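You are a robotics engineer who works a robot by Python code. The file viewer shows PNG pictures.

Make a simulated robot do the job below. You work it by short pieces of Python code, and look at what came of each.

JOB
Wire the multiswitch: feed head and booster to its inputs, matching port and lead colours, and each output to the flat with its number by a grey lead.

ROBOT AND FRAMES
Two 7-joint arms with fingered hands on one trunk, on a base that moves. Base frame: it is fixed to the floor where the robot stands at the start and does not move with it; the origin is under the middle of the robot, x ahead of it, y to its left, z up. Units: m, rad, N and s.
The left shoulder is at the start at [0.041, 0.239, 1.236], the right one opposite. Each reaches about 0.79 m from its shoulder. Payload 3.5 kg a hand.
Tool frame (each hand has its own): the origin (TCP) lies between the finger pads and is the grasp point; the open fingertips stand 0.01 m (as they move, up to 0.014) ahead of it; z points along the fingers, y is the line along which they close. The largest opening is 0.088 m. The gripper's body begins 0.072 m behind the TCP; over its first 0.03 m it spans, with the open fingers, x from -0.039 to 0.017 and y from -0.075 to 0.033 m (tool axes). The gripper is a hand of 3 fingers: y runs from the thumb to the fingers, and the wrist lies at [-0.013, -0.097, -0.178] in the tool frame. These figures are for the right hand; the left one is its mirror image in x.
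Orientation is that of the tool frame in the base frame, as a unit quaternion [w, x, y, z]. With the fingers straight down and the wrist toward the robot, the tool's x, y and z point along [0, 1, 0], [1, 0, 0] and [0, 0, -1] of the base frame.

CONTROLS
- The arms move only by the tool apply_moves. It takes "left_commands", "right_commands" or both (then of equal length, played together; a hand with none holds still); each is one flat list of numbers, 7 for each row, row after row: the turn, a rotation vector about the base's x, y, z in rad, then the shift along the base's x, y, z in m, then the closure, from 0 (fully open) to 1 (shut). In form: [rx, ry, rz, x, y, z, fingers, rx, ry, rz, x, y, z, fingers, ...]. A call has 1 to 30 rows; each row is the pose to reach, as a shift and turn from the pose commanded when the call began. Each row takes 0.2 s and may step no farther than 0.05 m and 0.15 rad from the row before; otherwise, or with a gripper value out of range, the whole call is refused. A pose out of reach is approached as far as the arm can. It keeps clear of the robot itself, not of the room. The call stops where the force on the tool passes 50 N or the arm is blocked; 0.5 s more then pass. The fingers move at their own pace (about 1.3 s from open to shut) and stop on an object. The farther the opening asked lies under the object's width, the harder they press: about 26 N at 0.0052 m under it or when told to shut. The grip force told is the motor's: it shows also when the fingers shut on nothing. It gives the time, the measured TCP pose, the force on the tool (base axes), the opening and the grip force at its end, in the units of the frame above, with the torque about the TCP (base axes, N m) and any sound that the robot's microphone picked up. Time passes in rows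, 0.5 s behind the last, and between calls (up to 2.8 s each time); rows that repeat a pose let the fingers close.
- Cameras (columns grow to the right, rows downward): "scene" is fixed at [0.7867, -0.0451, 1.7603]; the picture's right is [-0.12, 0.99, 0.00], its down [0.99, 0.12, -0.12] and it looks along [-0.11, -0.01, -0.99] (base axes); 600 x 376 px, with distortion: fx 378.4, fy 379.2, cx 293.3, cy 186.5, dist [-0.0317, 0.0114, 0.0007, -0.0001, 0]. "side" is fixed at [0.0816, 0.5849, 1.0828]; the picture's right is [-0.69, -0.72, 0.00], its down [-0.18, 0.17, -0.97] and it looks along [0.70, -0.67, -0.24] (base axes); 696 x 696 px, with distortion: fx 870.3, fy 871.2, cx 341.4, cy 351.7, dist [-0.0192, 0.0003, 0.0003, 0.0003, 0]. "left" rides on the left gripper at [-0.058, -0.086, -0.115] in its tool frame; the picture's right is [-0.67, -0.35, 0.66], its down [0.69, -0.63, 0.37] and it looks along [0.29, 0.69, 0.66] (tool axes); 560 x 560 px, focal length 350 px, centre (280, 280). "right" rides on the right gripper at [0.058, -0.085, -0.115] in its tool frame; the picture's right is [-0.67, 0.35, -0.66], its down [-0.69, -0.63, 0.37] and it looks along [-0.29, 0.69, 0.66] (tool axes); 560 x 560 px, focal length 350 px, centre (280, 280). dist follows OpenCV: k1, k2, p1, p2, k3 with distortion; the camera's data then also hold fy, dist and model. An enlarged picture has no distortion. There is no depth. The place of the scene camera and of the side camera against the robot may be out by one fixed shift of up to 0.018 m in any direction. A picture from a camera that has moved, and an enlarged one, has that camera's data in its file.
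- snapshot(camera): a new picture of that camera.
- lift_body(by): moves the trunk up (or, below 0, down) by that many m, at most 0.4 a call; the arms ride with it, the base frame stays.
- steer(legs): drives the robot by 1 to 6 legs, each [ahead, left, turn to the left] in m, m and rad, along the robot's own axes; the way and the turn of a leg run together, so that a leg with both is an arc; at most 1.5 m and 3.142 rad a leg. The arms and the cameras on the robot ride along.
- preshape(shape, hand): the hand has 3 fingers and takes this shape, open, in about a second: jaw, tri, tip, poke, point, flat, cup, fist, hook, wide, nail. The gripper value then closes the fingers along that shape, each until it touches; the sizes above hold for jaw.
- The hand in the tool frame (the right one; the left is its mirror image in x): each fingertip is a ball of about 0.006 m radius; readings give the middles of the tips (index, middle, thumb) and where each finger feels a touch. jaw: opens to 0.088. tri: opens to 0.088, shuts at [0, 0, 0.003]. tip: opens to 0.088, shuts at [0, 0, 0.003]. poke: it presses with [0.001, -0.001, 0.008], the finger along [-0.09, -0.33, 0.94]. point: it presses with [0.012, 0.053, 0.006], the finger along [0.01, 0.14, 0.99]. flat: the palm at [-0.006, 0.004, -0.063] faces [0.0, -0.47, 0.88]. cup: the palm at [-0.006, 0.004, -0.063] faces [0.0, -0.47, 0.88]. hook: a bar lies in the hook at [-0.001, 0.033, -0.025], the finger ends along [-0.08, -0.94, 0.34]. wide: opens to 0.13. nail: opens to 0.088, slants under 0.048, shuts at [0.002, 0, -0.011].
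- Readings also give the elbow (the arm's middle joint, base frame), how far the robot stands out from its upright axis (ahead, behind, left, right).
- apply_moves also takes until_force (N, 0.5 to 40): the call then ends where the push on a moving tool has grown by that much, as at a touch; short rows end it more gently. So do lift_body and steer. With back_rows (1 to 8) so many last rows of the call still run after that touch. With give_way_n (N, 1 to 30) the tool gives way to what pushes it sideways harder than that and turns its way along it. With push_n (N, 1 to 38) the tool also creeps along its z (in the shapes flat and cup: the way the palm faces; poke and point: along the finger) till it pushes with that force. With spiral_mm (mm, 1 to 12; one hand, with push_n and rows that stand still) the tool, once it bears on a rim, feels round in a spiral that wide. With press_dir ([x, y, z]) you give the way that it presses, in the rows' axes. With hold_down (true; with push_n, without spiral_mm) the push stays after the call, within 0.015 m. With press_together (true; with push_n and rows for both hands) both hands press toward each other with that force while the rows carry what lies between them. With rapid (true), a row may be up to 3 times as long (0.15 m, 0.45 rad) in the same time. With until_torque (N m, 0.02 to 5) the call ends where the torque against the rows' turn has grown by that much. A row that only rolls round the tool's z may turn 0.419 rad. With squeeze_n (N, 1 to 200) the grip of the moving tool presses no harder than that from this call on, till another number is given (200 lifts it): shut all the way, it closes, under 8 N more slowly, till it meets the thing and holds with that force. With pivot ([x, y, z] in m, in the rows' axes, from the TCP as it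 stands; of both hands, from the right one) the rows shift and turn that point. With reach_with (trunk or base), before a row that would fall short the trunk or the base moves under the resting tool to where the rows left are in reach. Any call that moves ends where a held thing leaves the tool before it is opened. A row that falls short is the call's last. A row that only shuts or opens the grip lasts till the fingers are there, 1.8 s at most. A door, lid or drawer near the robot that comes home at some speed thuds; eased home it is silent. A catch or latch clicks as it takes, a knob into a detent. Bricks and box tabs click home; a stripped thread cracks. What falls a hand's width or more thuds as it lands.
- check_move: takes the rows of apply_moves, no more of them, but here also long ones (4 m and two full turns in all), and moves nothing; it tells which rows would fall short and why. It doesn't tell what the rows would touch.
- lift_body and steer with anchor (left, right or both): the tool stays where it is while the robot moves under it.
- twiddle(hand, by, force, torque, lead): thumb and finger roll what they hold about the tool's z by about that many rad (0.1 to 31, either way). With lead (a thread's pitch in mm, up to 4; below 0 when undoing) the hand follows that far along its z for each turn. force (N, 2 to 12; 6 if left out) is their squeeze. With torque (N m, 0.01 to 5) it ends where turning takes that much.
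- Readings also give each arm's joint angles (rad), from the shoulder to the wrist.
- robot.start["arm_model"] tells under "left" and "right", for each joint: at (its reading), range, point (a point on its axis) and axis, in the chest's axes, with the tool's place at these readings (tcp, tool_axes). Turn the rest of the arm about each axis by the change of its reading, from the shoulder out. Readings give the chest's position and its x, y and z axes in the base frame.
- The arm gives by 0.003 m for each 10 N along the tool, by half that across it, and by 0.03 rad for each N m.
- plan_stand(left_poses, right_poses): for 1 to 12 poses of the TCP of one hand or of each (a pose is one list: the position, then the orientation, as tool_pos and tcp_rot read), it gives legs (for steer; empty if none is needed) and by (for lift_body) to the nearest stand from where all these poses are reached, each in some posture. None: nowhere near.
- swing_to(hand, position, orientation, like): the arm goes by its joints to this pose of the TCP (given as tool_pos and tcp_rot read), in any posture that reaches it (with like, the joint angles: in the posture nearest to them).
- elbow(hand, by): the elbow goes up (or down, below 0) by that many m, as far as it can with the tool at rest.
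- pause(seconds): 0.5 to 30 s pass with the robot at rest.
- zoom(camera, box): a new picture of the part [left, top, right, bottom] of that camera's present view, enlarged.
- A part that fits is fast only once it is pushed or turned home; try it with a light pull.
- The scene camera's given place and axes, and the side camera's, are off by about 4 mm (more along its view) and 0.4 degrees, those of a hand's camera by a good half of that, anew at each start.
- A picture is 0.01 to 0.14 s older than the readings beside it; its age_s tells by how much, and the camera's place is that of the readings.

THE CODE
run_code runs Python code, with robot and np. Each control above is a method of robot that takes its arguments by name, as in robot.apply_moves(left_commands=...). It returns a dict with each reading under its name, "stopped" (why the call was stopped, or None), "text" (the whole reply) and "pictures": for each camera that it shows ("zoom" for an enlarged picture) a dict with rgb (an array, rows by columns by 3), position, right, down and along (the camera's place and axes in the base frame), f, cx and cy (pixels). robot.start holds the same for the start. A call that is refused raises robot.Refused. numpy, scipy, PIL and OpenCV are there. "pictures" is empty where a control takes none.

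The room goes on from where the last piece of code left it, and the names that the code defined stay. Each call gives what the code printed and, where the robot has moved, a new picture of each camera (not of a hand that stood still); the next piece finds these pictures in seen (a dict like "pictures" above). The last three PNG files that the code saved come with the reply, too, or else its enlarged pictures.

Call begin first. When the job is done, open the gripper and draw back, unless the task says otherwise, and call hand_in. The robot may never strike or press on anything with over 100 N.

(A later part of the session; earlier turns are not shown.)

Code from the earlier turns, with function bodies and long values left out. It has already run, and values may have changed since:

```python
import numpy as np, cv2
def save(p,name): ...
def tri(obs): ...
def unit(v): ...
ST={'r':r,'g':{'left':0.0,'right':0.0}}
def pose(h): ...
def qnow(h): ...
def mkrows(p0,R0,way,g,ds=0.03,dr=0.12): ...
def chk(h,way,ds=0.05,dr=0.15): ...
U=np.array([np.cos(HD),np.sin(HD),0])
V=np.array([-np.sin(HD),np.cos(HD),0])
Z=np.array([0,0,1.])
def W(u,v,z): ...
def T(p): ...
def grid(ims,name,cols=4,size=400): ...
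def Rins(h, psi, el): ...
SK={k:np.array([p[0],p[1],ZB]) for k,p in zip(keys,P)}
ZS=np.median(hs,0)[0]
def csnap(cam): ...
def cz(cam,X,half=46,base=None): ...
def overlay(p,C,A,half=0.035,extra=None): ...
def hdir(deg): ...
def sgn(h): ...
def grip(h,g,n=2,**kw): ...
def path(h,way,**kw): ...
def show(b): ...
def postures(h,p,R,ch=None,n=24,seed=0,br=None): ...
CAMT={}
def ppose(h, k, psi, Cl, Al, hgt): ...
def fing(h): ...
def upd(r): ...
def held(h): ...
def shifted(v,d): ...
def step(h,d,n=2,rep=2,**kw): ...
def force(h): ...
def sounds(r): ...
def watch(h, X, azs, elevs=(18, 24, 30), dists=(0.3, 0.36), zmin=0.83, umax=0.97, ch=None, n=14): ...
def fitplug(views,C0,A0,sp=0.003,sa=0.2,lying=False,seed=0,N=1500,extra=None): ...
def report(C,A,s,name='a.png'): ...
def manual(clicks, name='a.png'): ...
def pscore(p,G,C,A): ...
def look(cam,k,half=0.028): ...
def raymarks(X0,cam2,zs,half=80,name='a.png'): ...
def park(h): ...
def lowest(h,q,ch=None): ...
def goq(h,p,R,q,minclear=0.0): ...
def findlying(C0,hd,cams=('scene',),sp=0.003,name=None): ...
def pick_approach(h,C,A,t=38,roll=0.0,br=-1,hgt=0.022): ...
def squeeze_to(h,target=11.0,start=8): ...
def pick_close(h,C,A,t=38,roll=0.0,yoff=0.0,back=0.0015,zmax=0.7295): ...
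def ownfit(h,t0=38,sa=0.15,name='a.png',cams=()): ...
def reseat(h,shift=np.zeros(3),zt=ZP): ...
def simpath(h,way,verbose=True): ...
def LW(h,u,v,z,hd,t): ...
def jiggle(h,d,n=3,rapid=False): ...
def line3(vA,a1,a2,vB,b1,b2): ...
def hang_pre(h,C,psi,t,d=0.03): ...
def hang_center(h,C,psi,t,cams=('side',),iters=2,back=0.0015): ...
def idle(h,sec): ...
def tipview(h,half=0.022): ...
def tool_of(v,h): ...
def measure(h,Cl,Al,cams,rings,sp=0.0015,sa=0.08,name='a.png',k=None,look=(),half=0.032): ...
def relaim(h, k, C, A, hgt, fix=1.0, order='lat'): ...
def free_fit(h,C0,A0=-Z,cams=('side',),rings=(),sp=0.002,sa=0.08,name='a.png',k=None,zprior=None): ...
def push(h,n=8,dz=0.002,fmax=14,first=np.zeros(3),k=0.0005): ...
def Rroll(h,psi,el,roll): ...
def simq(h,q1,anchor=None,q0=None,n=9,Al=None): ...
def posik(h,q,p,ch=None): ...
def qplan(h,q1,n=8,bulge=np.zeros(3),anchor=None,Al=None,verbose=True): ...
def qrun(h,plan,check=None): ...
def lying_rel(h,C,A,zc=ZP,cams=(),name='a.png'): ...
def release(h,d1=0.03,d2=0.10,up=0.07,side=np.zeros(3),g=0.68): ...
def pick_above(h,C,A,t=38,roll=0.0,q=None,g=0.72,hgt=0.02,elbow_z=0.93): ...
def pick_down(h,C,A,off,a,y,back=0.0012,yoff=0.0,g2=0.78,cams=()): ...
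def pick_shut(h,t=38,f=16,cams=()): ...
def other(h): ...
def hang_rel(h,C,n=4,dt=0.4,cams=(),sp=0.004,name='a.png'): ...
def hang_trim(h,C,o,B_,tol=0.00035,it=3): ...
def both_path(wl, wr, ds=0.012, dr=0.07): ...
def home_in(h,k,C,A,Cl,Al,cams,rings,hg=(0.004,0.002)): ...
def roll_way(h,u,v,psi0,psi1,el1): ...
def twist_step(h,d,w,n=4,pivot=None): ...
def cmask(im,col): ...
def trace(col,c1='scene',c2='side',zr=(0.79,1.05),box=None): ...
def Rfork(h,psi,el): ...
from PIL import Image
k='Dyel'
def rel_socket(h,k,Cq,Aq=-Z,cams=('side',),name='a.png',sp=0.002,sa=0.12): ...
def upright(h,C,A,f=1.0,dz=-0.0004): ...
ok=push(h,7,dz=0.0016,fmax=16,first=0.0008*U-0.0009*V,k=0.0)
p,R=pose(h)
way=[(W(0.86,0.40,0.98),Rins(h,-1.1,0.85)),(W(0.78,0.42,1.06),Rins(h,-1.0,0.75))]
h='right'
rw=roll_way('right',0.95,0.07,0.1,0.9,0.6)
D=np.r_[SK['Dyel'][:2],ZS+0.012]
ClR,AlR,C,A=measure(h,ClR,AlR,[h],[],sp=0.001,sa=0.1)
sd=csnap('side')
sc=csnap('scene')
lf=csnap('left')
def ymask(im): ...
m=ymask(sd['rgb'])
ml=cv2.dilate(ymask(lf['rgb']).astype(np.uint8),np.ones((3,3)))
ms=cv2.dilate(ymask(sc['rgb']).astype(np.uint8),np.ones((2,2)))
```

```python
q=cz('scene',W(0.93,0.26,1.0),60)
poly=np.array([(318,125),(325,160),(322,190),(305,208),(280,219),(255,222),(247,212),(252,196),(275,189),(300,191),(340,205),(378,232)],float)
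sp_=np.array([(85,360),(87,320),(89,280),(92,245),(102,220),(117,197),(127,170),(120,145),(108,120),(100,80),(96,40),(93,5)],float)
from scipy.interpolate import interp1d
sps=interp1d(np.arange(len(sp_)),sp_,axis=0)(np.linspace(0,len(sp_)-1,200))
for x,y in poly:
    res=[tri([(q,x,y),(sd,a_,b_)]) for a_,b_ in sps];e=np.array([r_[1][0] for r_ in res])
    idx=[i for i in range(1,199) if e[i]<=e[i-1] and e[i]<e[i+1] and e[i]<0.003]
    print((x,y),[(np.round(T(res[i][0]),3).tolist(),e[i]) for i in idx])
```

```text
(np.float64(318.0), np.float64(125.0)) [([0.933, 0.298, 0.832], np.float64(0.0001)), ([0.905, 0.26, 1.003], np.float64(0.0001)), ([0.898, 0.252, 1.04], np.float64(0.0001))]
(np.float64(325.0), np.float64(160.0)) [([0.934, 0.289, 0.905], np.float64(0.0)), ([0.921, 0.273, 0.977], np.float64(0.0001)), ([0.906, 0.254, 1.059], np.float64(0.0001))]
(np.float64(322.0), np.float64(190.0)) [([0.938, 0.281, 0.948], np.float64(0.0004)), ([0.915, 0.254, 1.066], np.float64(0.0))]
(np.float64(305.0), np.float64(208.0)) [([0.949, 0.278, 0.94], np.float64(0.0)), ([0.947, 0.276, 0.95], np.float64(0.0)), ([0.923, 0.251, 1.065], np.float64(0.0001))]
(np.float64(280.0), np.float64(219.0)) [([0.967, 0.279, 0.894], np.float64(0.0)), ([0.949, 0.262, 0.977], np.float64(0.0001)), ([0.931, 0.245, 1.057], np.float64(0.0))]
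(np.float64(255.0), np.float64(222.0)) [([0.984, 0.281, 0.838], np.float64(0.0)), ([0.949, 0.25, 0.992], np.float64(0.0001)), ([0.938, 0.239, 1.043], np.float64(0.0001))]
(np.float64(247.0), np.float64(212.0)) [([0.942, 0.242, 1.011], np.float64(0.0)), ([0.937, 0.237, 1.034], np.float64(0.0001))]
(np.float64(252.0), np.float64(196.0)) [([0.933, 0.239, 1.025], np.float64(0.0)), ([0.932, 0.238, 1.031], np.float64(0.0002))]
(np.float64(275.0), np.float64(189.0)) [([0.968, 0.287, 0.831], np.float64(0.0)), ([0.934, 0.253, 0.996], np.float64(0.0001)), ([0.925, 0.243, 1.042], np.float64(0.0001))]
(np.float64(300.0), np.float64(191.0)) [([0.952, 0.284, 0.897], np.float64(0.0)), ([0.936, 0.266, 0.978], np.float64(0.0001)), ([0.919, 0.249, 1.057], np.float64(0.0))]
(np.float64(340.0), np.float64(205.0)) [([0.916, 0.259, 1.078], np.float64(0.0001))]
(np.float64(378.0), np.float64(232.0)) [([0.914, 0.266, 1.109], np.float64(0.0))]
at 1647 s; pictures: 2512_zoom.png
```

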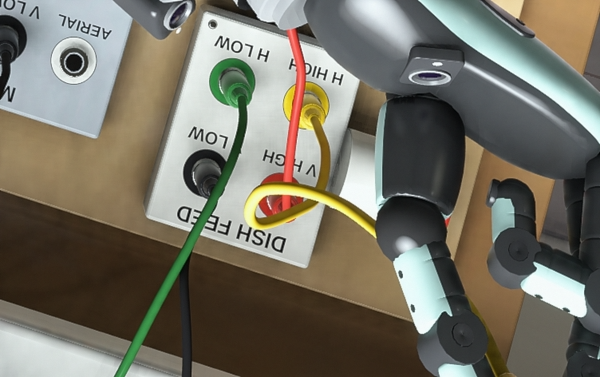

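```python
import time
from scipy.spatial.transform import Rotation as Rot
NR=28
def skewv(v):
    K=np.zeros(v.shape[:-1]+(3,3));K[...,0,1]=-v[...,2];K[...,0,2]=v[...,1];K[...,1,0]=v[...,2];K[...,1,2]=-v[...,0];K[...,2,0]=-v[...,1];K[...,2,1]=v[...,0];return K
class Rod:
    # T frame. frames: z tangent (from A to B), x = natural outside of the bend. joints 0..NR (NR+1), segments NR
    def __init__(s,L=0.475,wg=300.,gj=0.75,tot=np.pi,sig=0.035):
        s.L=L;s.l=L/NR;s.wg=wg;s.gj=gj;x=np.arange(NR+1)*s.l-L/2;g=np.exp(-x**2/2/sig**2);g*=tot/g.sum()
        s.t0=np.zeros((NR+1,3));s.t0[:,1]=-g
        ll=np.full(NR+1,s.l);ll[[0,-1]]*=0.6
        s.K=(np.array([1,1,gj])[None]/ll[:,None]);s.th=s.t0*0.3
    def fk(s,th,pA,RA):
        E=Rot.from_rotvec(th).as_matrix();R=RA;Rs=[];P=[pA];Rp=[]
        for i in range(NR+1):
            Rp.append(R);R=R@E[i];Rs.append(R)
            if i<NR: P.append(P[-1]+s.l*R[:,2])
        return np.array(P),np.array(Rs),np.array(Rp)
    def floor(s,P):
        F=np.zeros_like(P);k=3e5
        fl=np.where(P[:,0]>0.81,0.757,0.723)
        F[:,2]+=k*s.l*np.maximum(0,fl-P[:,2])
        dz=0.833-P[:,2];du=P[:,0]-1.066;m=(dz>0)&(du>0)
        F[:,2]+=np.where(m&(dz<du),k*s.l*dz,0);F[:,0]-=np.where(m&(dz>=du),k*s.l*du,0)
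        F[:,0]-=k*s.l*np.maximum(0,P[:,0]-1.16)
        return F
    def solve(s,pA,RA,pB,RB,it=60,rate=0.5):
        th=s.th.copy();kp,kr=3e7,3e3
        for n in range(it):
            P,Rs,Rp=s.fk(th,pA,RA);a=np.linalg.norm(th,axis=1)[:,None,None]+1e-9;Kx=skewv(th)
            Jl=np.eye(3)+(1-np.cos(a))/a**2*Kx+(a-np.sin(a))/a**3*Kx@Kx;Aw=Rp@Jl
            F=s.floor(P);act=np.abs(F)>0;F[:,2]-=s.wg*s.l
            Fc=np.cumsum(F[::-1],0)[::-1];Mc=np.cumsum(np.cross(P,F)[::-1],0)[::-1]-np.cross(P,Fc)
            g=(s.K*(th-s.t0)-np.einsum('nij,ni->nj',Aw,Mc)).ravel()
            Jp=(-skewv(P[-1]-P)@Aw).transpose(1,0,2).reshape(3,-1);Jr=Aw.transpose(1,0,2).reshape(3,-1)
            ep=P[-1]-pB;er=Rot.from_matrix(Rs[-1]@RB.T).as_rotvec()
            H=np.diag(s.K.ravel())/rate+kp*Jp.T@Jp+kr*Jr.T@Jr;g=g+kp*Jp.T@ep+kr*Jr.T@er
            for i,c in zip(*np.nonzero(act)):
                J=(-skewv(P[i]-P)@Aw)[:,c,:].copy();J[i:]=0;J=J.ravel();H+=3e5*s.l*np.outer(J,J)
            d=-np.linalg.solve(H,g);m=np.abs(d).max();th+=(d*min(1,0.1/m)).reshape(-1,3)
            if m<2e-4: break
        s.th=th;s.P=s.fk(th,pA,RA)[0];s.E=0.5*np.sum(s.K*(th-s.t0)**2)+s.wg*s.l*np.sum(s.P[:,2]-0.78);return s.P
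def frA(az):
    a=np.radians(az);x=np.array([np.cos(a),np.sin(a),0]);z=np.array([0,0,1.]);return np.array([x,np.cross(z,x),z]).T
TM=np.array([U,V,Z])
def endB(p,R,Cl,Al,xl):
    # xl: natural outside in the tool frame
    z=TM@R@Al;x=TM@R@xl;x=unit(x-(x@z)*z);return T(p+R@Cl)-0.021*z,np.array([x,np.cross(z,x),z]).T
pA=np.r_[T(SK['Dyel'])[:2],ZS+0.033]
p,R=pose('right');xlY=R.T@hdir(-81)
obs=np.array([(0.933,0.298,0.832),(0.934,0.289,0.905),(0.938,0.281,0.948),(0.949,0.262,0.977),(0.942,0.242,1.011),(0.933,0.239,1.025),(0.925,0.243,1.042),(0.916,0.259,1.078),(0.914,0.266,1.109)])
def cdist(P,obs):
    Q=interp1d(np.arange(len(P)),P,axis=0)(np.linspace(0,len(P)-1,300));return np.linalg.norm(obs[:,None]-Q[None],axis=2).min(1)
t=time.time()
for L in(0.465,0.475,0.485):
  for sig in(0.025,0.04):
    rd=Rod(L=L,sig=sig);P=rd.solve(pA,frA(-81),*endB(p,R,ClR,AlR,xlY),it=100)
    print(L,sig,np.round(cdist(P,obs)*1000),np.round(P[NR//2],3),round(time.time()-t,2))
```

```text
0.465 0.025 [ 7.  6.  9. 21. 15. 10.  8.  9.  7.] [0.927 0.244 1.012] 0.01
0.465 0.04 [ 7.  2. 13. 22. 16.  8.  3.  4.  1.] [0.926 0.238 1.012] 0.02
0.475 0.025 [ 7.  3. 11. 22. 19. 10.  3.  2.  2.] [0.927 0.229 1.011] 0.03
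0.475 0.04 [ 7.  5. 20. 28. 24. 17. 14. 12.  7.] [0.926 0.223 1.011] 0.03
0.485 0.025 [ 7.  2. 14. 25. 28. 19. 11.  5.  2.] [0.927 0.217 1.01 ] 0.04
0.485 0.04 [ 6.  8. 25. 34. 34. 28. 23. 18. 12.] [0.925 0.211 1.009] 0.05
at 1647 s; pictures: none, as the robot has not moved
```

```python
res=[]
for azA in range(-200,61,30):
  for azB in range(-200,61,30):
    rd=Rod(L=0.47,sig=0.035);
    for f in (0.33,0.66,1): P=rd.solve(pA,frA(-81+f*(azA+81)),*endB(p,R,ClR,AlR,R.T@hdir(-81+f*(azB+81))),it=60)
    res.append((np.sqrt(np.mean(cdist(P,obs)**2)),azA,azB))
res.sort();print([(round(a_*1000,1),b_,c_) for a_,b_,c_ in res[:10]])
red=np.array([(0.962,0.281,0.855),(0.916,0.272,0.885),(0.882,0.257,0.90),(0.834,0.213,0.889),(0.877,0.17,0.857),(0.92,0.12,0.84),(0.943,0.075,0.82)])
pAr=np.r_[T(SK['Dred'])[:2],ZS+0.033];pBr=np.r_[T(SK['Mred'])[:2],ZS+0.033]
def frB(az):
    a=np.radians(az);x=np.array([np.cos(a),np.sin(a),0]);z=np.array([0,0,-1.]);return np.array([x,np.cross(z,x),z]).T
def arch(pA,pB,al,be,**kw):
    rd=Rod(**kw);d=pA-pB;a0=np.degrees(np.arctan2(d[1],d[0]));wg=rd.wg;rd.wg=0
    rd.solve(pA,frA(a0),pB,frB(a0+180),it=150);rd.wg=wg
    for f in np.linspace(0.15,1,7): P=rd.solve(pA,frA(a0+f*al),pB,frB(a0+180+f*be),it=40)
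    return rd
res=[];t=time.time()
for wg in(100,300,900):
  for al in range(0,241,40):
    for be in range(-240,1,40):
      rd=arch(pAr,pBr,al,be,L=0.47,wg=wg);res.append((np.sqrt(np.mean(cdist(rd.P,red)**2)),wg,al,be))
res.sort();print([(round(a_*1000,1),b_,c_,d_) for a_,b_,c_,d_ in res[:12]],time.time()-t)
```

```text
[(np.float64(3.9), 10, -140), (np.float64(4.7), 40, -170), (np.float64(5.2), -20, -110), (np.float64(7.3), -50, -80), (np.float64(7.8), 10, -170), (np.float64(8.4), 40, -200), (np.float64(8.4), -20, -140), (np.float64(9.2), -80, -50), (np.float64(9.6), 40, -140), (np.float64(9.9), -50, -110)]
[(np.float64(17.6), 300, 200, -240), (np.float64(18.4), 300, 160, -240), (np.float64(20.3), 300, 240, -240), (np.float64(20.4), 300, 120, -240), (np.float64(23.2), 300, 80, -240), (np.float64(26.4), 300, 40, -240), (np.float64(27.1), 300, 240, -200), (np.float64(27.3), 300, 200, -200), (np.float64(30.1), 300, 160, -200), (np.float64(30.1), 900, 0, -40), (np.float64(30.1), 300, 0, -240), (np.float64(32.1), 900, 0, -80)] 6.375844955444336
at 1647 s; pictures: none, as the robot has not moved
```

```python
h='right'
def rodpath(way,azA,azB,pA=pA,start=None,Cl=None,Al=None,wg=300,verbose=False,h='right'):
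    Cl=ClR if Cl is None else Cl;Al=AlR if Al is None else Al
    p0,R0=start or pose(h);rd=Rod(L=0.47,wg=wg);m=(azA+azB)/2
    for f in (0.0,0.33,0.66,1): rd.solve(pA,frA(m+f*(azA-m)),*endB(p0,R0,Cl,Al,R0.T@hdir(m+f*(azB-m))),it=60)
    xl=R0.T@hdir(azB);out=[]
    for w in way:
        for pp,RR in mkrows(p0,R0,[w],0,0.025,0.15): rd.solve(pA,frA(azA),*endB(pp,RR,Cl,Al,xl),it=15)
        rd.solve(pA,frA(azA),*endB(pp,RR,Cl,Al,xl),it=100);p0,R0=w;out.append(rd.P.copy())
        if verbose: print('   mid',np.round(rd.P[NR//2],3),'u',np.round([rd.P[:,0].min(),rd.P[:,0].max()],3),'E',round(rd.E,1))
    return rd,out
def summ(rd): P=rd.P;return 'q1 %s mid %s q3 %s u[%.2f %.2f] E %.0f'%(np.round(P[NR//4],2),np.round(P[NR//2],2),np.round(P[3*NR//4],2),P[:,0].min(),P[:,0].max(),rd.E)
def rollw(u,v,psis,dirn=1,els=(-0.35,0,0.25,0.45,0.6),us=None):
    rolls=np.array([np.pi,2.4,1.5,0.6,0])*-dirn;zs=(1.17,1.12,1.08,1.03,0.96);vs=(v+0.05,v+0.01,v,v,v);us=us or (u-0.02,u-0.01,u,u,u)
    return [(W(a_,b_,c_),Rroll('right',ps,e,r_)) for a_,b_,c_,ps,e,r_ in zip(us,vs,zs,psis,els,rolls)]
fin=ppose(h,'Myel',0.9,ClR,AlR,-0.009)
cands={'left 0.1':rollw(0.95,0.07,(0.1,0.1,0.34,0.66,0.9)),
 'left -0.4':rollw(0.95,0.07,(-0.1,-0.4,-0.4,-0.2,0.2))+[(W(0.95,0.05,0.88),Rroll(h,0.6,0.6,0))],
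 'left 0':rollw(0.95,0.07,(0.0,0,0,0,0.2))+[(W(0.95,0.05,0.88),Rroll(h,0.6,0.6,0))],
 'left 0 near':rollw(0.85,0.07,(0.0,0,0,0,0.2))+[(W(0.90,0.05,0.88),Rroll(h,0.6,0.6,0))],
 'left 1.0':rollw(0.92,0.10,(1.0,1.0,1.0,0.9,0.9)),
 'right 0.9':rollw(0.92,0.10,(0.9,1.0,1.0,0.9,0.9),-1),
 'right 0.2':rollw(0.92,0.10,(0.2,0.2,0.4,0.7,0.9),-1)}
for n,w in cands.items():
    for az in((-81,-81),(10,-140)):
        rd,_=rodpath(w+[fin],*az);print(n,az,summ(rd))
```

```text
left 0.1 (-81, -81) q1 [0.91 0.24 0.88] mid [0.83 0.16 0.9 ] q3 [0.92 0.08 0.89] u[0.83 0.95] E 45
left 0.1 (10, -140) q1 [0.93 0.22 0.85] mid [0.86 0.15 0.83] q3 [0.91 0.09 0.87] u[0.85 0.95] E 48
left -0.4 (-81, -81) q1 [0.91 0.24 0.88] mid [0.83 0.16 0.9 ] q3 [0.92 0.08 0.89] u[0.83 0.95] E 45
left -0.4 (10, -140) q1 [0.93 0.22 0.85] mid [0.86 0.15 0.82] q3 [0.91 0.09 0.87] u[0.85 0.95] E 48
left 0 (-81, -81) q1 [0.91 0.24 0.88] mid [0.83 0.16 0.9 ] q3 [0.92 0.08 0.89] u[0.83 0.95] E 45
left 0 (10, -140) q1 [0.93 0.22 0.85] mid [0.86 0.15 0.83] q3 [0.91 0.09 0.87] u[0.85 0.95] E 48
left 0 near (-81, -81) q1 [0.91 0.24 0.88] mid [0.83 0.16 0.9 ] q3 [0.92 0.08 0.89] u[0.83 0.95] E 45
left 0 near (10, -140) q1 [0.93 0.22 0.85] mid [0.86 0.15 0.82] q3 [0.91 0.09 0.87] u[0.85 0.95] E 48
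left 1.0 (-81, -81) q1 [0.91 0.24 0.88] mid [0.83 0.16 0.9 ] q3 [0.92 0.08 0.89] u[0.83 0.95] E 45
left 1.0 (10, -140) q1 [0.93 0.22 0.85] mid [0.86 0.15 0.83] q3 [0.91 0.09 0.87] u[0.85 0.95] E 48
right 0.9 (-81, -81) q1 [0.96 0.24 0.88] mid [0.98 0.17 0.96] q3 [0.95 0.09 0.89] u[0.94 0.99] E 40
right 0.9 (10, -140) q1 [0.95 0.25 0.89] mid [0.95 0.17 0.97] q3 [0.94 0.09 0.89] u[0.94 0.96] E 30
right 0.2 (-81, -81) q1 [0.96 0.24 0.88] mid [0.98 0.17 0.96] q3 [0.95 0.09 0.89] u[0.94 0.99] E 40
right 0.2 (10, -140) q1 [0.95 0.25 0.89] mid [0.95 0.17 0.97] q3 [0.94 0.09 0.89] u[0.94 0.96] E 30
at 1647 s; pictures: none, as the robot has not moved
```

```python
for n in('right 0.9','right 0.2'):
    w=cands[n]+[(fin[0]+0.05*Z,fin[1]),fin];print(n);simpath(h,w);print(chk(h,w)['text'][:400])
for psi in(0.6,0.9,1.2,1.5):
    p,R=ppose(h,'Myel',psi,ClR,AlR,0.0)
    for br in(-1,1):
        ps=postures(h,p,R,br=br,n=30);print(psi,br,show(ps[0]) if ps else None, len(ps))
```

```text
right 0.9
   [0.9  0.15 1.17] [ 1.55  0.62 -1.16  0.94 -0.08  1.14 -0.71] err 0.0001 clear 0.259 elbow [ 0.62 -0.19  1.12]
   [0.91 0.11 1.12] [ 1.81  0.76 -1.52  0.98 -0.52  1.14 -0.7 ] err 0.0 clear 0.313 elbow [ 0.61 -0.21  1.2 ]
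   [0.92 0.1  1.08] [ 2.08  0.75 -1.89  1.22 -1.    0.79 -0.63] err 0.0 clear 0.273 elbow [ 0.6  -0.18  1.27]
   [0.92 0.1  1.03] [ 2.41  0.41 -2.54  1.48 -2.02  0.35  0.4 ] err 0.0 clear 0.223 elbow [ 0.57 -0.07  1.32]
   [0.92 0.1  0.96] [ 2.19  0.4  -2.44  1.5  -2.83  0.75  0.29] err 0.0075 clear 0.155 elbow [ 0.6  -0.08  1.27]
   [0.95 0.03 0.82] [ 1.93  0.32 -2.54  1.12 -2.83  0.51  0.44] err 0.0534 clear 0.066 elbow [ 0.62 -0.09  1.18]
   [0.95 0.03 0.77] [ 1.79  0.1  -2.54  0.97 -2.83  0.5   0.69] err 0.0353 clear -0.003 elbow [ 0.62 -0.04  1.12]
right hand would fall short: row 5 (row 5: the arm would meet the robot's body; short by 0.023 m and 1.868 rad; another posture of the arm reaches the last pose; with reach_with the robot looks for a place from which the rows are in reach)
right fingertips at the last pose, as now bent (base frame): [[0.95, -0.146, 0.772], [0.907, -0.169, 0.798], [0.936, -0.132, 0.772]]
right 0.2
   [0.9  0.15 1.17] [ 1.2   0.53 -0.71  1.59  0.16 -0.23 -0.76] err 0.0 clear 0.22 elbow [ 0.59 -0.2   1.03]
   [0.91 0.11 1.12] [ 1.96  0.87 -1.63  1.63  1.03 -0.48 -0.96] err 0.0 clear 0.313 elbow [ 0.59 -0.22  1.25]
   [0.92 0.1  1.08] [ 2.21  0.65 -1.97  1.38  1.91 -0.83 -2.12] err 0.0 clear 0.273 elbow [ 0.59 -0.14  1.3 ]
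   [0.92 0.1  1.03] [ 2.22  0.54 -2.13  1.47  1.43 -0.9  -2.55] err 0.0 clear 0.223 elbow [ 0.6  -0.12  1.29]
   [0.92 0.1  0.96] [ 2.07  0.52 -2.25  1.53  0.67 -0.86 -2.61] err 0.0 clear 0.153 elbow [ 0.61 -0.12  1.24]
   [0.95 0.03 0.82] [ 1.71  0.48 -2.27  1.18  0.31 -0.71 -2.54] err 0.0 clear 0.017 elbow [ 0.63 -0.15  1.13]
   [0.95 0.03 0.77] [ 1.57  0.4  -2.25  1.01  0.22 -0.67 -2.51] err 0.0 clear -0.033 elbow [ 0.62 -0.14  1.08]
every row is in reach
right fingertips at the last pose, as now bent (base frame): [[0.95, -0.146, 0.772], [0.907, -0.169, 0.798], [0.936, -0.132, 0.772]]
0.6 -1 0.12 q=[ 0.83  0.06 -0.36  1.   -0.28 -0.93  2.41] elbow=[ 0.52 -0.1   0.91] 28
0.6 1 0.15 q=[ 0.85  0.11 -0.45  1.    2.41  0.96 -1.18] elbow=[ 0.52 -0.11  0.91] 18
0.9 -1 0.01 q=[ 0.96  0.4  -0.85  1.04  0.12 -0.69  2.41] elbow=[ 0.55 -0.18  0.94] 28
0.9 1 None 0
1.2 -1 0.02 q=[ 0.91  0.35 -0.56  0.91  0.81 -0.43  1.22] elbow=[ 0.55 -0.17  0.94] 28
1.2 1 0.29 q=[ 1.49  0.5  -2.1   0.92  2.37  0.35  0.73] elbow=[ 0.62 -0.17  1.07] 15
1.5 -1 0.08 q=[ 1.1   0.34 -0.65  0.5   2.06 -0.59  0.03] elbow=[ 0.58 -0.15  0.98] 21
1.5 1 0.15 q=[ 1.28  0.44 -1.54  0.51 -0.07  0.43  2.47] elbow=[ 0.6  -0.16  1.02] 14
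at 1647 s; pictures: scene, side
```

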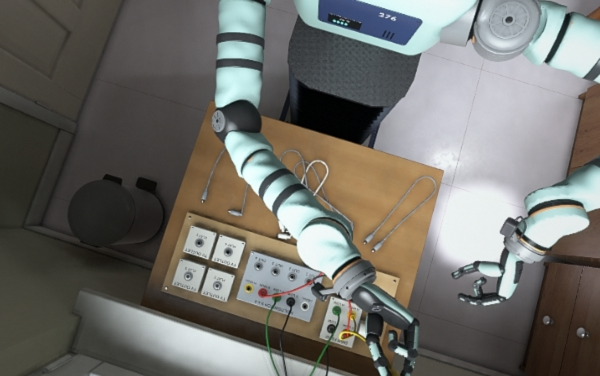

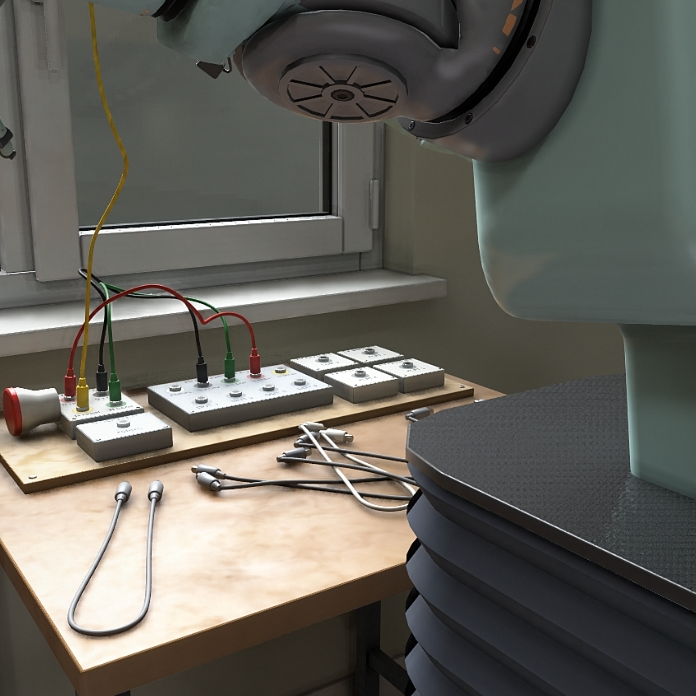

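```python
def handclear(h,p,R,P):
    X=(np.array([W(*x) for x in P[:-3]])-p)@R;s=sgn(h)
    lo,hi=np.array([-0.024,-0.057,-0.109]),np.array([0.024,0.055,-0.015])
    d1=np.linalg.norm(np.maximum(0,np.maximum(lo-X,X-hi)),axis=1).min()
    d2=np.linalg.norm(X-CAMT[h][0],axis=1).min()-0.025
    d3=np.linalg.norm(X-np.array([s*0.013,-0.075,-0.15]),axis=1).min()-0.05
    return np.round([d1,d2,d3],3)
w=cands['right 0.2']+[(fin[0]+0.08*Z,fin[1]),(fin[0]+0.03*Z,fin[1])]
for az in((-81,-81),(10,-140)):
    rd,out=rodpath(w,*az)
    for (p,R),P in zip(w,out): print(np.round(T(p),2),'q1',np.round(P[7],2),'mid',np.round(P[14],2),'q3',np.round(P[21],2),np.round(P[25],2),handclear(h,p,R,P),'dist',round(np.linalg.norm(P[-1]-P[0]),2))
    print()
```

```text
[0.9  0.15 1.17] q1 [0.92 0.24 0.89] mid [0.9  0.14 0.92] q3 [0.89 0.15 1.03] [0.89 0.15 1.1 ] [0.036 0.084 0.105] dist 0.39
[0.91 0.11 1.12] q1 [0.92 0.23 0.87] mid [0.89 0.12 0.89] q3 [0.88 0.09 1.  ] [0.88 0.08 1.06] [0.033 0.104 0.117] dist 0.38
[0.92 0.1  1.08] q1 [0.93 0.23 0.87] mid [0.91 0.11 0.89] q3 [0.9  0.06 0.99] [0.91 0.05 1.06] [0.018 0.12  0.124] dist 0.37
[0.92 0.1  1.03] q1 [0.97 0.24 0.88] mid [1.04 0.17 0.94] q3 [1.01 0.11 1.03] [0.96 0.08 1.07] [0.037 0.121 0.138] dist 0.33
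[0.92 0.1  0.96] q1 [0.97 0.27 0.9 ] mid [1.01 0.27 1.  ] q3 [0.95 0.19 1.03] [0.93 0.12 1.02] [0.04  0.096 0.119] dist 0.28
[0.95 0.03 0.85] q1 [0.97 0.25 0.89] mid [1.   0.2  0.98] q3 [0.95 0.11 0.95] [0.95 0.05 0.92] [0.039 0.085 0.11 ] dist 0.29
[0.95 0.03 0.8 ] q1 [0.96 0.24 0.88] mid [0.99 0.18 0.97] q3 [0.95 0.1  0.91] [0.95 0.05 0.87] [0.038 0.079 0.106] dist 0.28

[0.9  0.15 1.17] q1 [0.94 0.25 0.89] mid [0.94 0.14 0.93] q3 [0.89 0.15 1.03] [0.89 0.15 1.1 ] [0.037 0.086 0.107] dist 0.39
[0.91 0.11 1.12] q1 [0.94 0.23 0.88] mid [0.93 0.12 0.9 ] q3 [0.89 0.09 1.  ] [0.89 0.08 1.06] [0.033 0.106 0.119] dist 0.38
[0.92 0.1  1.08] q1 [0.94 0.23 0.88] mid [0.95 0.12 0.9 ] q3 [0.92 0.06 0.99] [0.91 0.05 1.06] [0.021 0.122 0.128] dist 0.37
[0.92 0.1  1.03] q1 [0.97 0.26 0.9 ] mid [1.03 0.22 0.98] q3 [1.   0.14 1.06] [0.96 0.09 1.08] [0.04  0.111 0.132] dist 0.33
[0.92 0.1  0.96] q1 [0.95 0.29 0.91] mid [0.97 0.29 1.02] q3 [0.93 0.19 1.04] [0.92 0.12 1.02] [0.039 0.091 0.115] dist 0.28
[0.95 0.03 0.85] q1 [0.95 0.26 0.9 ] mid [0.96 0.21 1.  ] q3 [0.95 0.11 0.96] [0.95 0.05 0.92] [0.038 0.081 0.107] dist 0.29
[0.95 0.03 0.8 ] q1 [0.95 0.25 0.9 ] mid [0.96 0.18 0.98] q3 [0.95 0.09 0.92] [0.95 0.05 0.87] [0.037 0.076 0.105] dist 0.28
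at 1647 s; pictures: none, as the robot has not moved
```

```python
h='right'
w=[(W(0.93,0.18,1.21),Rroll(h,0.2,-0.35,np.pi)),(W(0.95,0.14,1.17),Rroll(h,0.2,0,2.4)),(W(0.96,0.12,1.12),Rroll(h,0.35,0.25,1.5)),(W(0.96,0.10,1.06),Rroll(h,0.65,0.45,0.6)),(W(0.955,0.06,0.97),Rroll(h,0.85,0.6,0)),(fin[0]+0.08*Z,fin[1]),(fin[0]+0.03*Z,fin[1])]
simpath(h,w);c=chk(h,w)['text'];print(c[:200])
rd,out=rodpath(w,-81,-81)
for (p,R),P in zip(w,out): print(np.round(T(p),2),'q1',np.round(P[7],2),'mid',np.round(P[14],2),'q3',np.round(P[21],2),handclear(h,p,R,P),'dist',round(np.linalg.norm(P[-1]-P[0]),2))
if c.startswith('every'):
    grip(h,1.0,2,squeeze_n=15)
    for x in w[:3]:
        r=path(h,[x],ds=0.015,dr=0.09);held(h);print(np.round(qnow(h),2),np.round(force(h),1),r['right_gripper_width'],r['right_finger_force'],sounds(r))
```

```text
[0.93 0.18 1.21] [ 1.39  0.47 -0.76  1.38  0.2  -0.18 -0.74] err 0.0 clear 0.265 elbow [ 0.62 -0.17  1.07]
   [0.95 0.14 1.17] [ 2.43  0.55 -2.34  1.3   1.21  0.07 -0.83] err 0.0001 clear 0.363 elbow [ 0.56 -0.11  1.34]
   [0.96 0.12 1.12] [ 2.43  0.3  -2.53  1.   -0.6   0.69  0.07] err 0.0 clear 0.313 elbow [ 0.56 -0.04  1.32]
   [0.96 0.1  1.06] [ 2.39  0.29 -2.54  1.21 -1.49  0.58 -0.04] err 0.0 clear 0.253 elbow [ 0.57 -0.04  1.31]
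   [0.96 0.06 0.97] [ 2.09  0.53 -2.34  1.42 -2.83  0.71  0.13] err 0.0017 clear 0.163 elbow [ 0.61 -0.13  1.25]
   [0.95 0.03 0.85] [ 1.84  0.56 -2.22  1.23 -2.83  0.67 -0.09] err 0.0483 clear 0.081 elbow [ 0.63 -0.16  1.18]
   [0.95 0.03 0.8 ] [ 1.75  0.35 -2.35  1.05 -2.83  0.63  0.1 ] err 0.074 clear 0.007 elbow [ 0.63 -0.11  1.13]
every row is in reach
right fingertips at the last pose, as now bent (base frame): [[0.95, -0.146, 0.802], [0.907, -0.169, 0.828], [0.936, -0.132, 0.802]]
[0.93 0.18 1.21] q1 [0.93 0.26 0.9 ] mid [0.92 0.16 0.96] q3 [0.92 0.18 1.07] [0.036 0.084 0.105] dist 0.42
[0.95 0.14 1.17] q1 [0.93 0.24 0.89] mid [0.92 0.14 0.93] q3 [0.92 0.12 1.05] [0.032 0.104 0.117] dist 0.41
[0.96 0.12 1.12] q1 [0.94 0.24 0.88] mid [0.92 0.13 0.92] q3 [0.93 0.08 1.03] [0.013 0.119 0.121] dist 0.39
[0.96 0.1  1.06] q1 [0.96 0.24 0.88] mid [1.01 0.14 0.92] q3 [1.01 0.08 1.02] [0.021 0.132 0.139] dist 0.36
[0.96 0.06 0.97] q1 [0.97 0.27 0.9 ] mid [1.01 0.25 1.  ] q3 [0.97 0.15 1.03] [0.038 0.093 0.117] dist 0.31
[0.95 0.03 0.85] q1 [0.97 0.25 0.89] mid [1.   0.2  0.98] q3 [0.95 0.11 0.95] [0.039 0.085 0.11 ] dist 0.29
[0.95 0.03 0.8 ] q1 [0.96 0.24 0.88] mid [0.99 0.18 0.97] q3 [0.95 0.1  0.91] [0.038 0.079 0.106] dist 0.28
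[ 1.38  0.48 -0.76  1.4   0.18 -0.19 -0.74] [-0.2 -0.6 -0.1] 0.0076 15.4 []
[ 2.44  0.54 -2.35  1.3   1.18  0.06 -0.78] [-0.5  0.6 -0.1] 0.0072 15.0 []
[ 2.44  0.3  -2.53  1.01 -0.6   0.69  0.08] [-1.4  1.  -1.4] 0.0072 14.9 []
at 1656 s; pictures: scene, right, side
```

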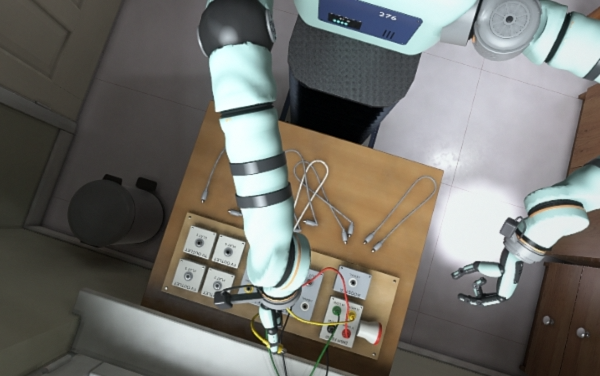

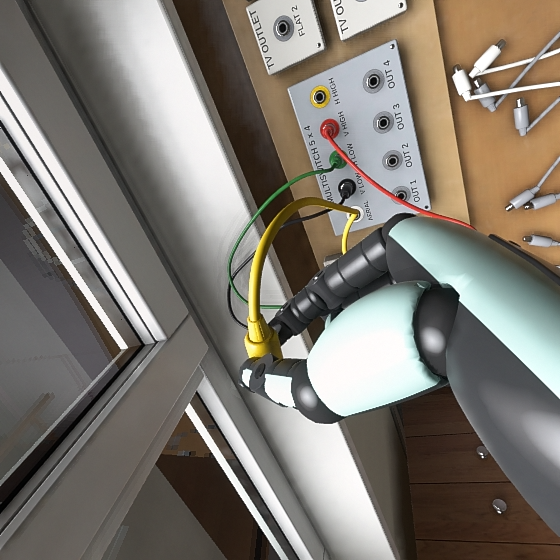

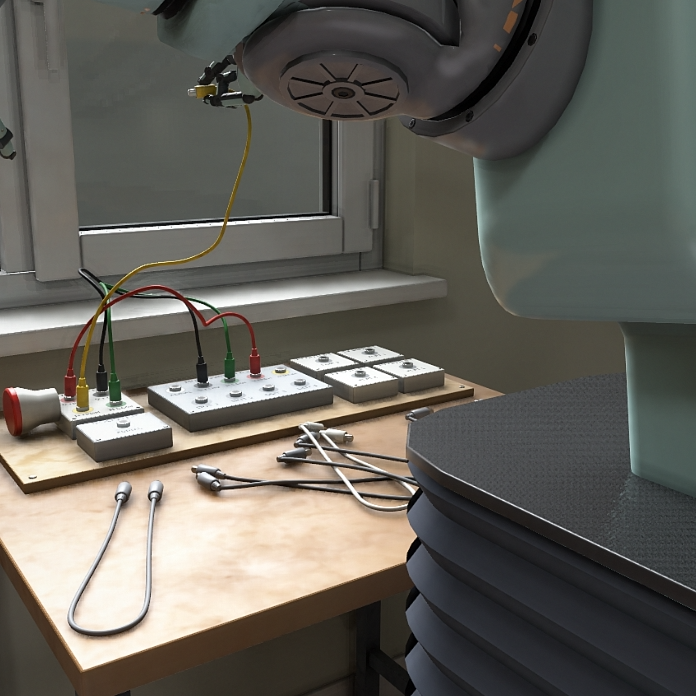

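```python
for psi in(1.0,1.1,1.2,1.3):
    f_=ppose(h,'Myel',psi,ClR,AlR,-0.009)
    w2=[(W(0.96,0.10,1.06),Rroll(h,0.35+(psi-0.35)*0.6,0.45,0.6)),(W(0.955,0.06,0.97),Rroll(h,psi,0.6,0)),(f_[0]+0.08*Z,f_[1]),(f_[0]+0.03*Z,f_[1]),f_]
    print(psi);simpath(h,w2);print(chk(h,w2)['text'][:60])
```

```text
1.0
   [0.96 0.1  1.06] [ 2.38  0.32 -2.54  1.24 -1.49  0.48 -0.07] err 0.0 clear 0.253 elbow [ 0.57 -0.05  1.31]
   [0.96 0.06 0.97] [ 1.71  0.76 -1.71  1.4  -2.83  0.72 -0.58] err 0.006 clear 0.165 elbow [ 0.61 -0.22  1.17]
   [0.95 0.03 0.85] [ 1.21  0.71 -1.2   1.21 -2.83  0.66 -1.13] err 0.0376 clear 0.049 elbow [ 0.59 -0.24  1.04]
   [0.95 0.03 0.8 ] [ 0.93  0.47 -0.71  1.02 -2.83  0.57 -1.64] err 0.0417 clear -0.019 elbow [ 0.55 -0.21  0.95]
   [0.95 0.03 0.77] [ 0.81  0.16 -0.2   0.88 -2.83  0.48 -2.22] err 0.0294 clear -0.054 elbow [ 0.52 -0.14  0.91]
right hand would fall short: row 2, 3, 4, 5 (row 2: joint 5 
1.1
   [0.96 0.1  1.06] [ 2.38  0.35 -2.54  1.25 -1.48  0.42 -0.11] err 0.0 clear 0.253 elbow [ 0.58 -0.06  1.31]
   [0.96 0.06 0.97] [ 1.67  0.78 -1.67  1.39 -2.83  0.59 -0.62] err 0.0002 clear 0.163 elbow [ 0.61 -0.23  1.16]
   [0.95 0.03 0.85] [ 1.05  0.57 -0.88  1.18 -2.83  0.61 -1.49] err 0.0076 clear 0.047 elbow [ 0.57 -0.22  0.99]
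   [0.95 0.03 0.8 ] [ 0.91  0.37 -0.58  1.02 -2.83  0.53 -1.83] err 0.0069 clear -0.004 elbow [ 0.55 -0.18  0.94]
   [0.95 0.03 0.77] [ 0.85  0.23 -0.37  0.91 -2.83  0.47 -2.08] err 0.0033 clear -0.034 elbow [ 0.53 -0.15  0.92]
right hand would fall short: row 3, 4, 5 (row 3: joint 5 at 
1.2
   [0.96 0.1  1.06] [ 2.37  0.37 -2.54  1.26 -1.45  0.36 -0.17] err 0.0 clear 0.253 elbow [ 0.58 -0.07  1.31]
   [0.96 0.06 0.97] [ 1.74  0.78 -1.81  1.34 -2.83  0.38 -0.46] err 0.0001 clear 0.163 elbow [ 0.61 -0.22  1.18]
   [0.95 0.03 0.85] [ 1.28  0.69 -1.35  1.17 -2.83  0.37 -0.97] err 0.0 clear 0.047 elbow [ 0.59 -0.24  1.05]
   [0.95 0.03 0.8 ] [ 1.14  0.58 -1.21  1.01 -2.83  0.29 -1.12] err 0.0 clear -0.003 elbow [ 0.58 -0.22  1.  ]
   [0.95 0.03 0.77] [ 1.1   0.5  -1.18  0.88 -2.83  0.2  -1.15] err 0.0 clear -0.033 elbow [ 0.58 -0.2   0.99]
every row is in reach
right fingertips at the last pose, as 
1.3
   [0.96 0.1  1.06] [ 2.36  0.39 -2.54  1.26 -1.38  0.31 -0.27] err 0.0 clear 0.253 elbow [ 0.58 -0.07  1.31]
   [0.96 0.06 0.97] [ 1.76  0.78 -1.87  1.28 -2.83  0.2  -0.37] err 0.0 clear 0.163 elbow [ 0.61 -0.22  1.18]
   [0.95 0.03 0.85] [ 1.39  0.7  -1.58  1.1  -2.83  0.16 -0.72] err 0.0001 clear 0.047 elbow [ 0.6  -0.23  1.08]
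   [0.95 0.03 0.8 ] [ 1.27  0.59 -1.47  0.93 -2.83  0.08 -0.82] err 0.0 clear -0.003 elbow [ 0.6  -0.21  1.03]
   [0.95 0.03 0.77] [ 1.21  0.51 -1.43  0.78 -2.83 -0.   -0.85] err 0.0 clear -0.033 elbow [ 0.59 -0.19  1.01]
every row is in reach
right fingertips at the last pose, as
at 1660 s; pictures: scene, side
```

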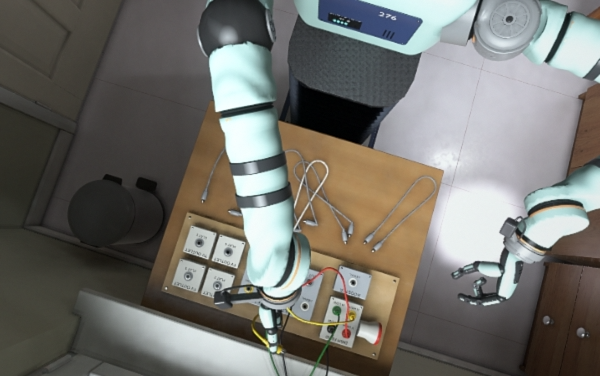

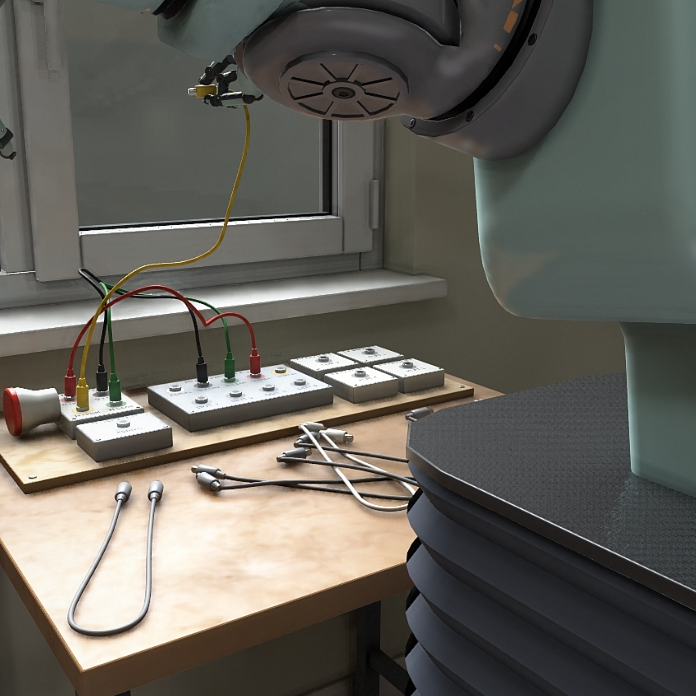

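```python
psi=1.2
w2=[(W(0.96,0.10,1.06),Rroll(h,0.35+(psi-0.35)*0.6,0.45,0.6)),(W(0.955,0.06,0.97),Rroll(h,psi,0.6,0))]
for x in w2:
    r=path(h,[x],ds=0.015,dr=0.08);held(h);print(np.round(qnow(h),2),np.round(force(h),1),r['right_gripper_width'],r['right_finger_force'],sounds(r))
r=upd(robot.elbow(hand='right',by=-0.16));print(np.round(qnow(h),2),T(r['right_elbow']));held(h)
ClR,AlR,C,A=measure(h,ClR,AlR,[h,'side'],[],sp=0.001,sa=0.15)
```

```text
[ 2.22  0.53 -2.21  1.27 -1.85  0.62 -0.2 ] [-0.  -0.5 -1.2] 0.0072 15.1 []
[ 1.77  0.78 -1.86  1.35 -2.86  0.38 -0.39] [ 0.3 -0.3 -0.2] 0.0076 15.1 []
[ 1.14  0.6  -0.73  1.34 -2.7   0.84 -1.74] [ 0.5845 -0.2249  1.0249]
  Cl [-0.0013  0.0003  0.003 ] Al [-0.8244 -0.0508  0.5637] tilt 34.4 axis [-0.052   0.0184 -0.9985] [0.78, 0.63]
  rel. to GC: outward -0.7 mm, toward pin 1.1 mm
at 1671 s; pictures: scene, right, side, a.png
```

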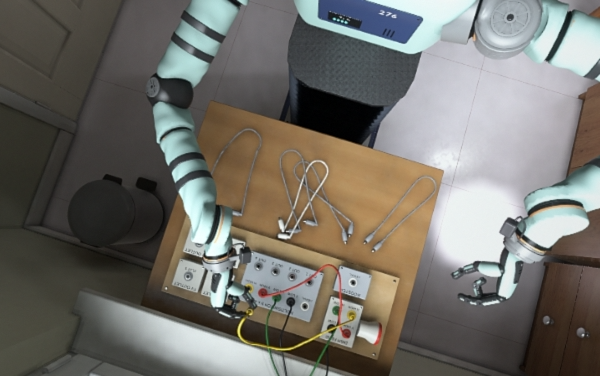

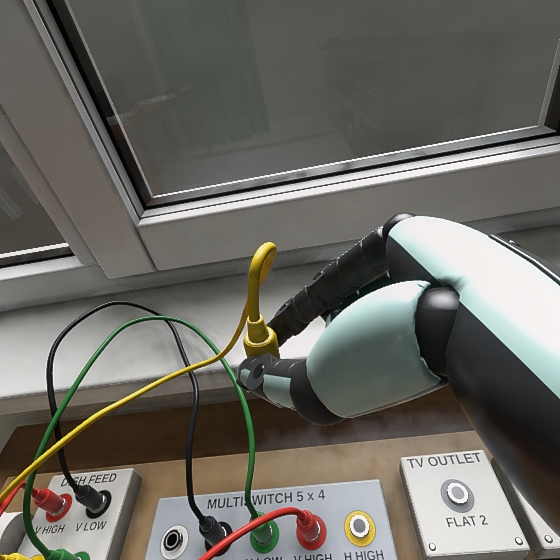

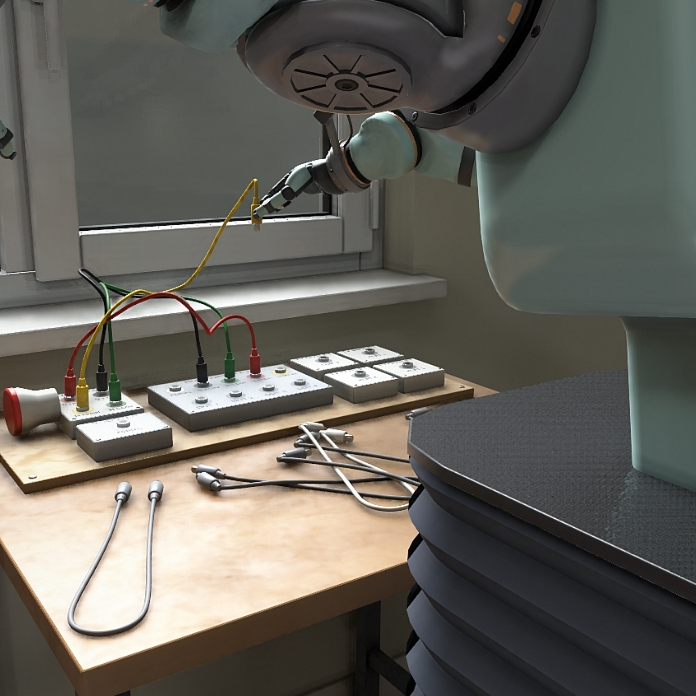

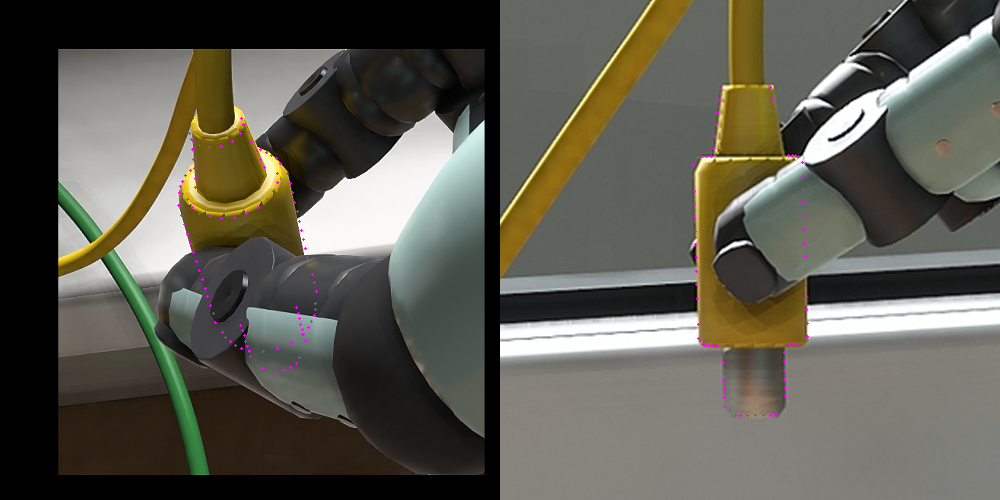

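```python
k='Myel';psi=1.22
pM,RM=ppose(h,k,psi,ClR,AlR,0.02)
w3=[(pM+0.08*Z-0.003*V,RM),(pM,RM)]
simpath(h,w3)
r=path(h,w3,ds=0.012,dr=0.08);held(h);print(np.round(qnow(h),2),np.round(force(h),1))
if qnow(h)[4]<-2.65:
    r=upd(robot.elbow(hand='right',by=-0.05));print(np.round(qnow(h),2),T(r['right_elbow']));held(h)
upd(robot.pause(seconds=0.5))
ClR,AlR,C,A=measure(h,ClR,AlR,[h,'side'],[k],k=k)
```

```text
[0.95 0.03 0.88] [ 0.99  0.56 -0.73  1.21 -2.65  0.55 -1.8 ] err 0.0 clear 0.077 elbow [ 0.56 -0.23  0.98]
   [0.95 0.03 0.8 ] [ 0.96  0.45 -0.78  0.96 -2.55  0.3  -1.85] err 0.0001 clear -0.003 elbow [ 0.55 -0.2   0.96]
[ 0.96  0.45 -0.78  0.98 -2.62  0.32 -1.79] [ 0.   1.4 -0.1]
  right shift [0. 0. 0.] []
  Cl [-0.0007  0.0013  0.0036] Al [-0.8099  0.0012  0.5865] tilt 35.9 axis [ 0.0521  0.0109 -0.9986] [0.73, 0.67]
  tip - socket (mm) [ 2.6  3.7 18.7]
  rel. to GC: outward 0.1 mm, toward pin 0.9 mm
at 1675 s; pictures: scene, right, side, a.png
```

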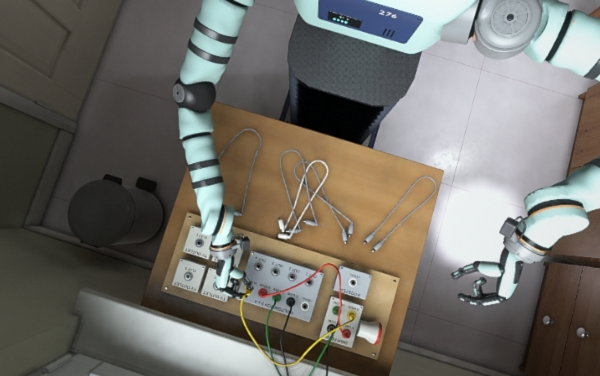

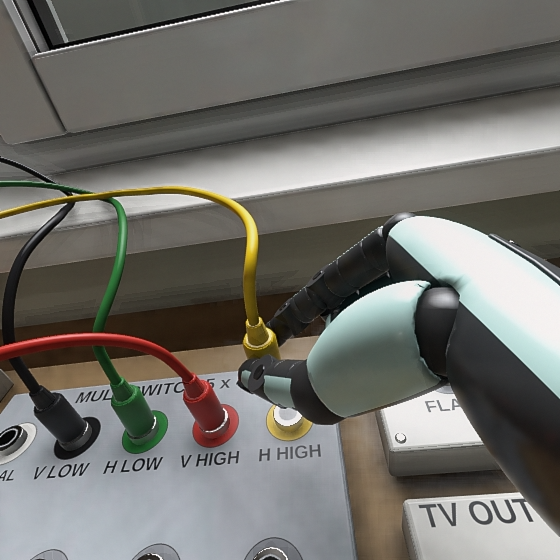

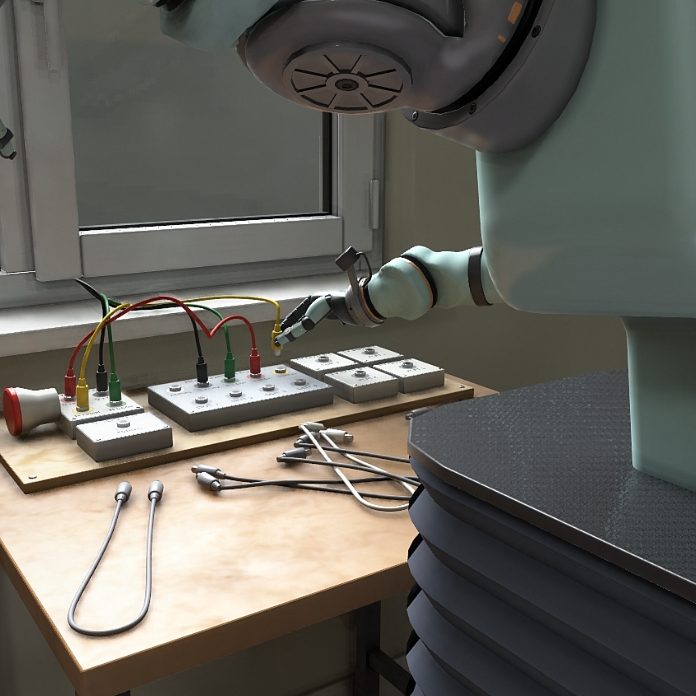

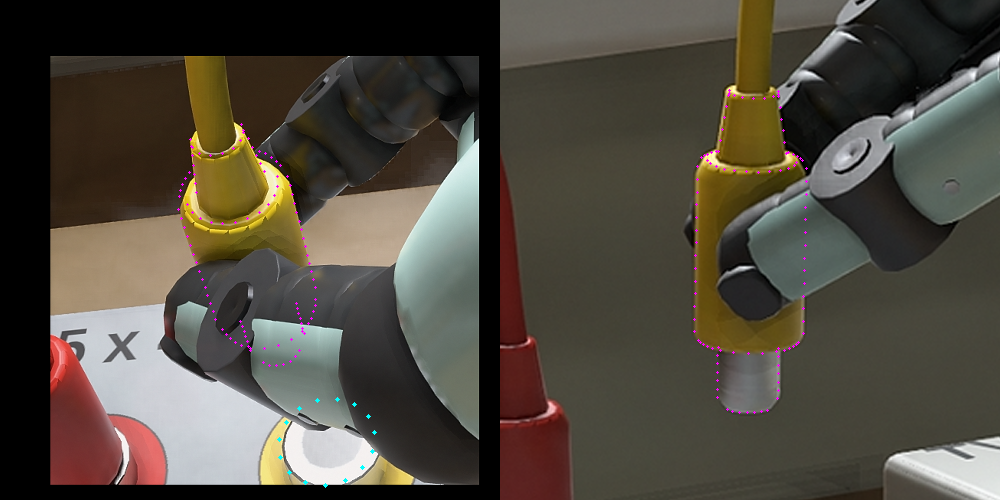

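```python
relaim(h,k,C,A,0.006,fix=0.5);upd(robot.pause(seconds=0.5))
ClR,AlR,C,A=measure(h,ClR,AlR,[h,'side'],[k],k=k)
print(np.round(qnow(h),2))
grid([overlay(cz('scene',C,40),C,A,0.035),look('side',k,0.035)],'b.png',2,500)
```

```text
moved [ -2.   -3.6 -12.6] F [-0.2  0.1 -0.1] None
  right shift [0. 0. 0.] []
  Cl [-0.0011  0.001   0.0038] Al [-0.8056  0.0119  0.5923] tilt 36.3 axis [ 0.0412  0.0043 -0.9991] [0.79, 0.66]
  tip - socket (mm) [1.  0.3 4.6]
  rel. to GC: outward -0.0 mm, toward pin 1.4 mm
[ 0.96  0.45 -0.82  0.94 -2.56  0.3  -1.8 ]
at 1677 s; pictures: scene, right, side, a.png, b.png
```

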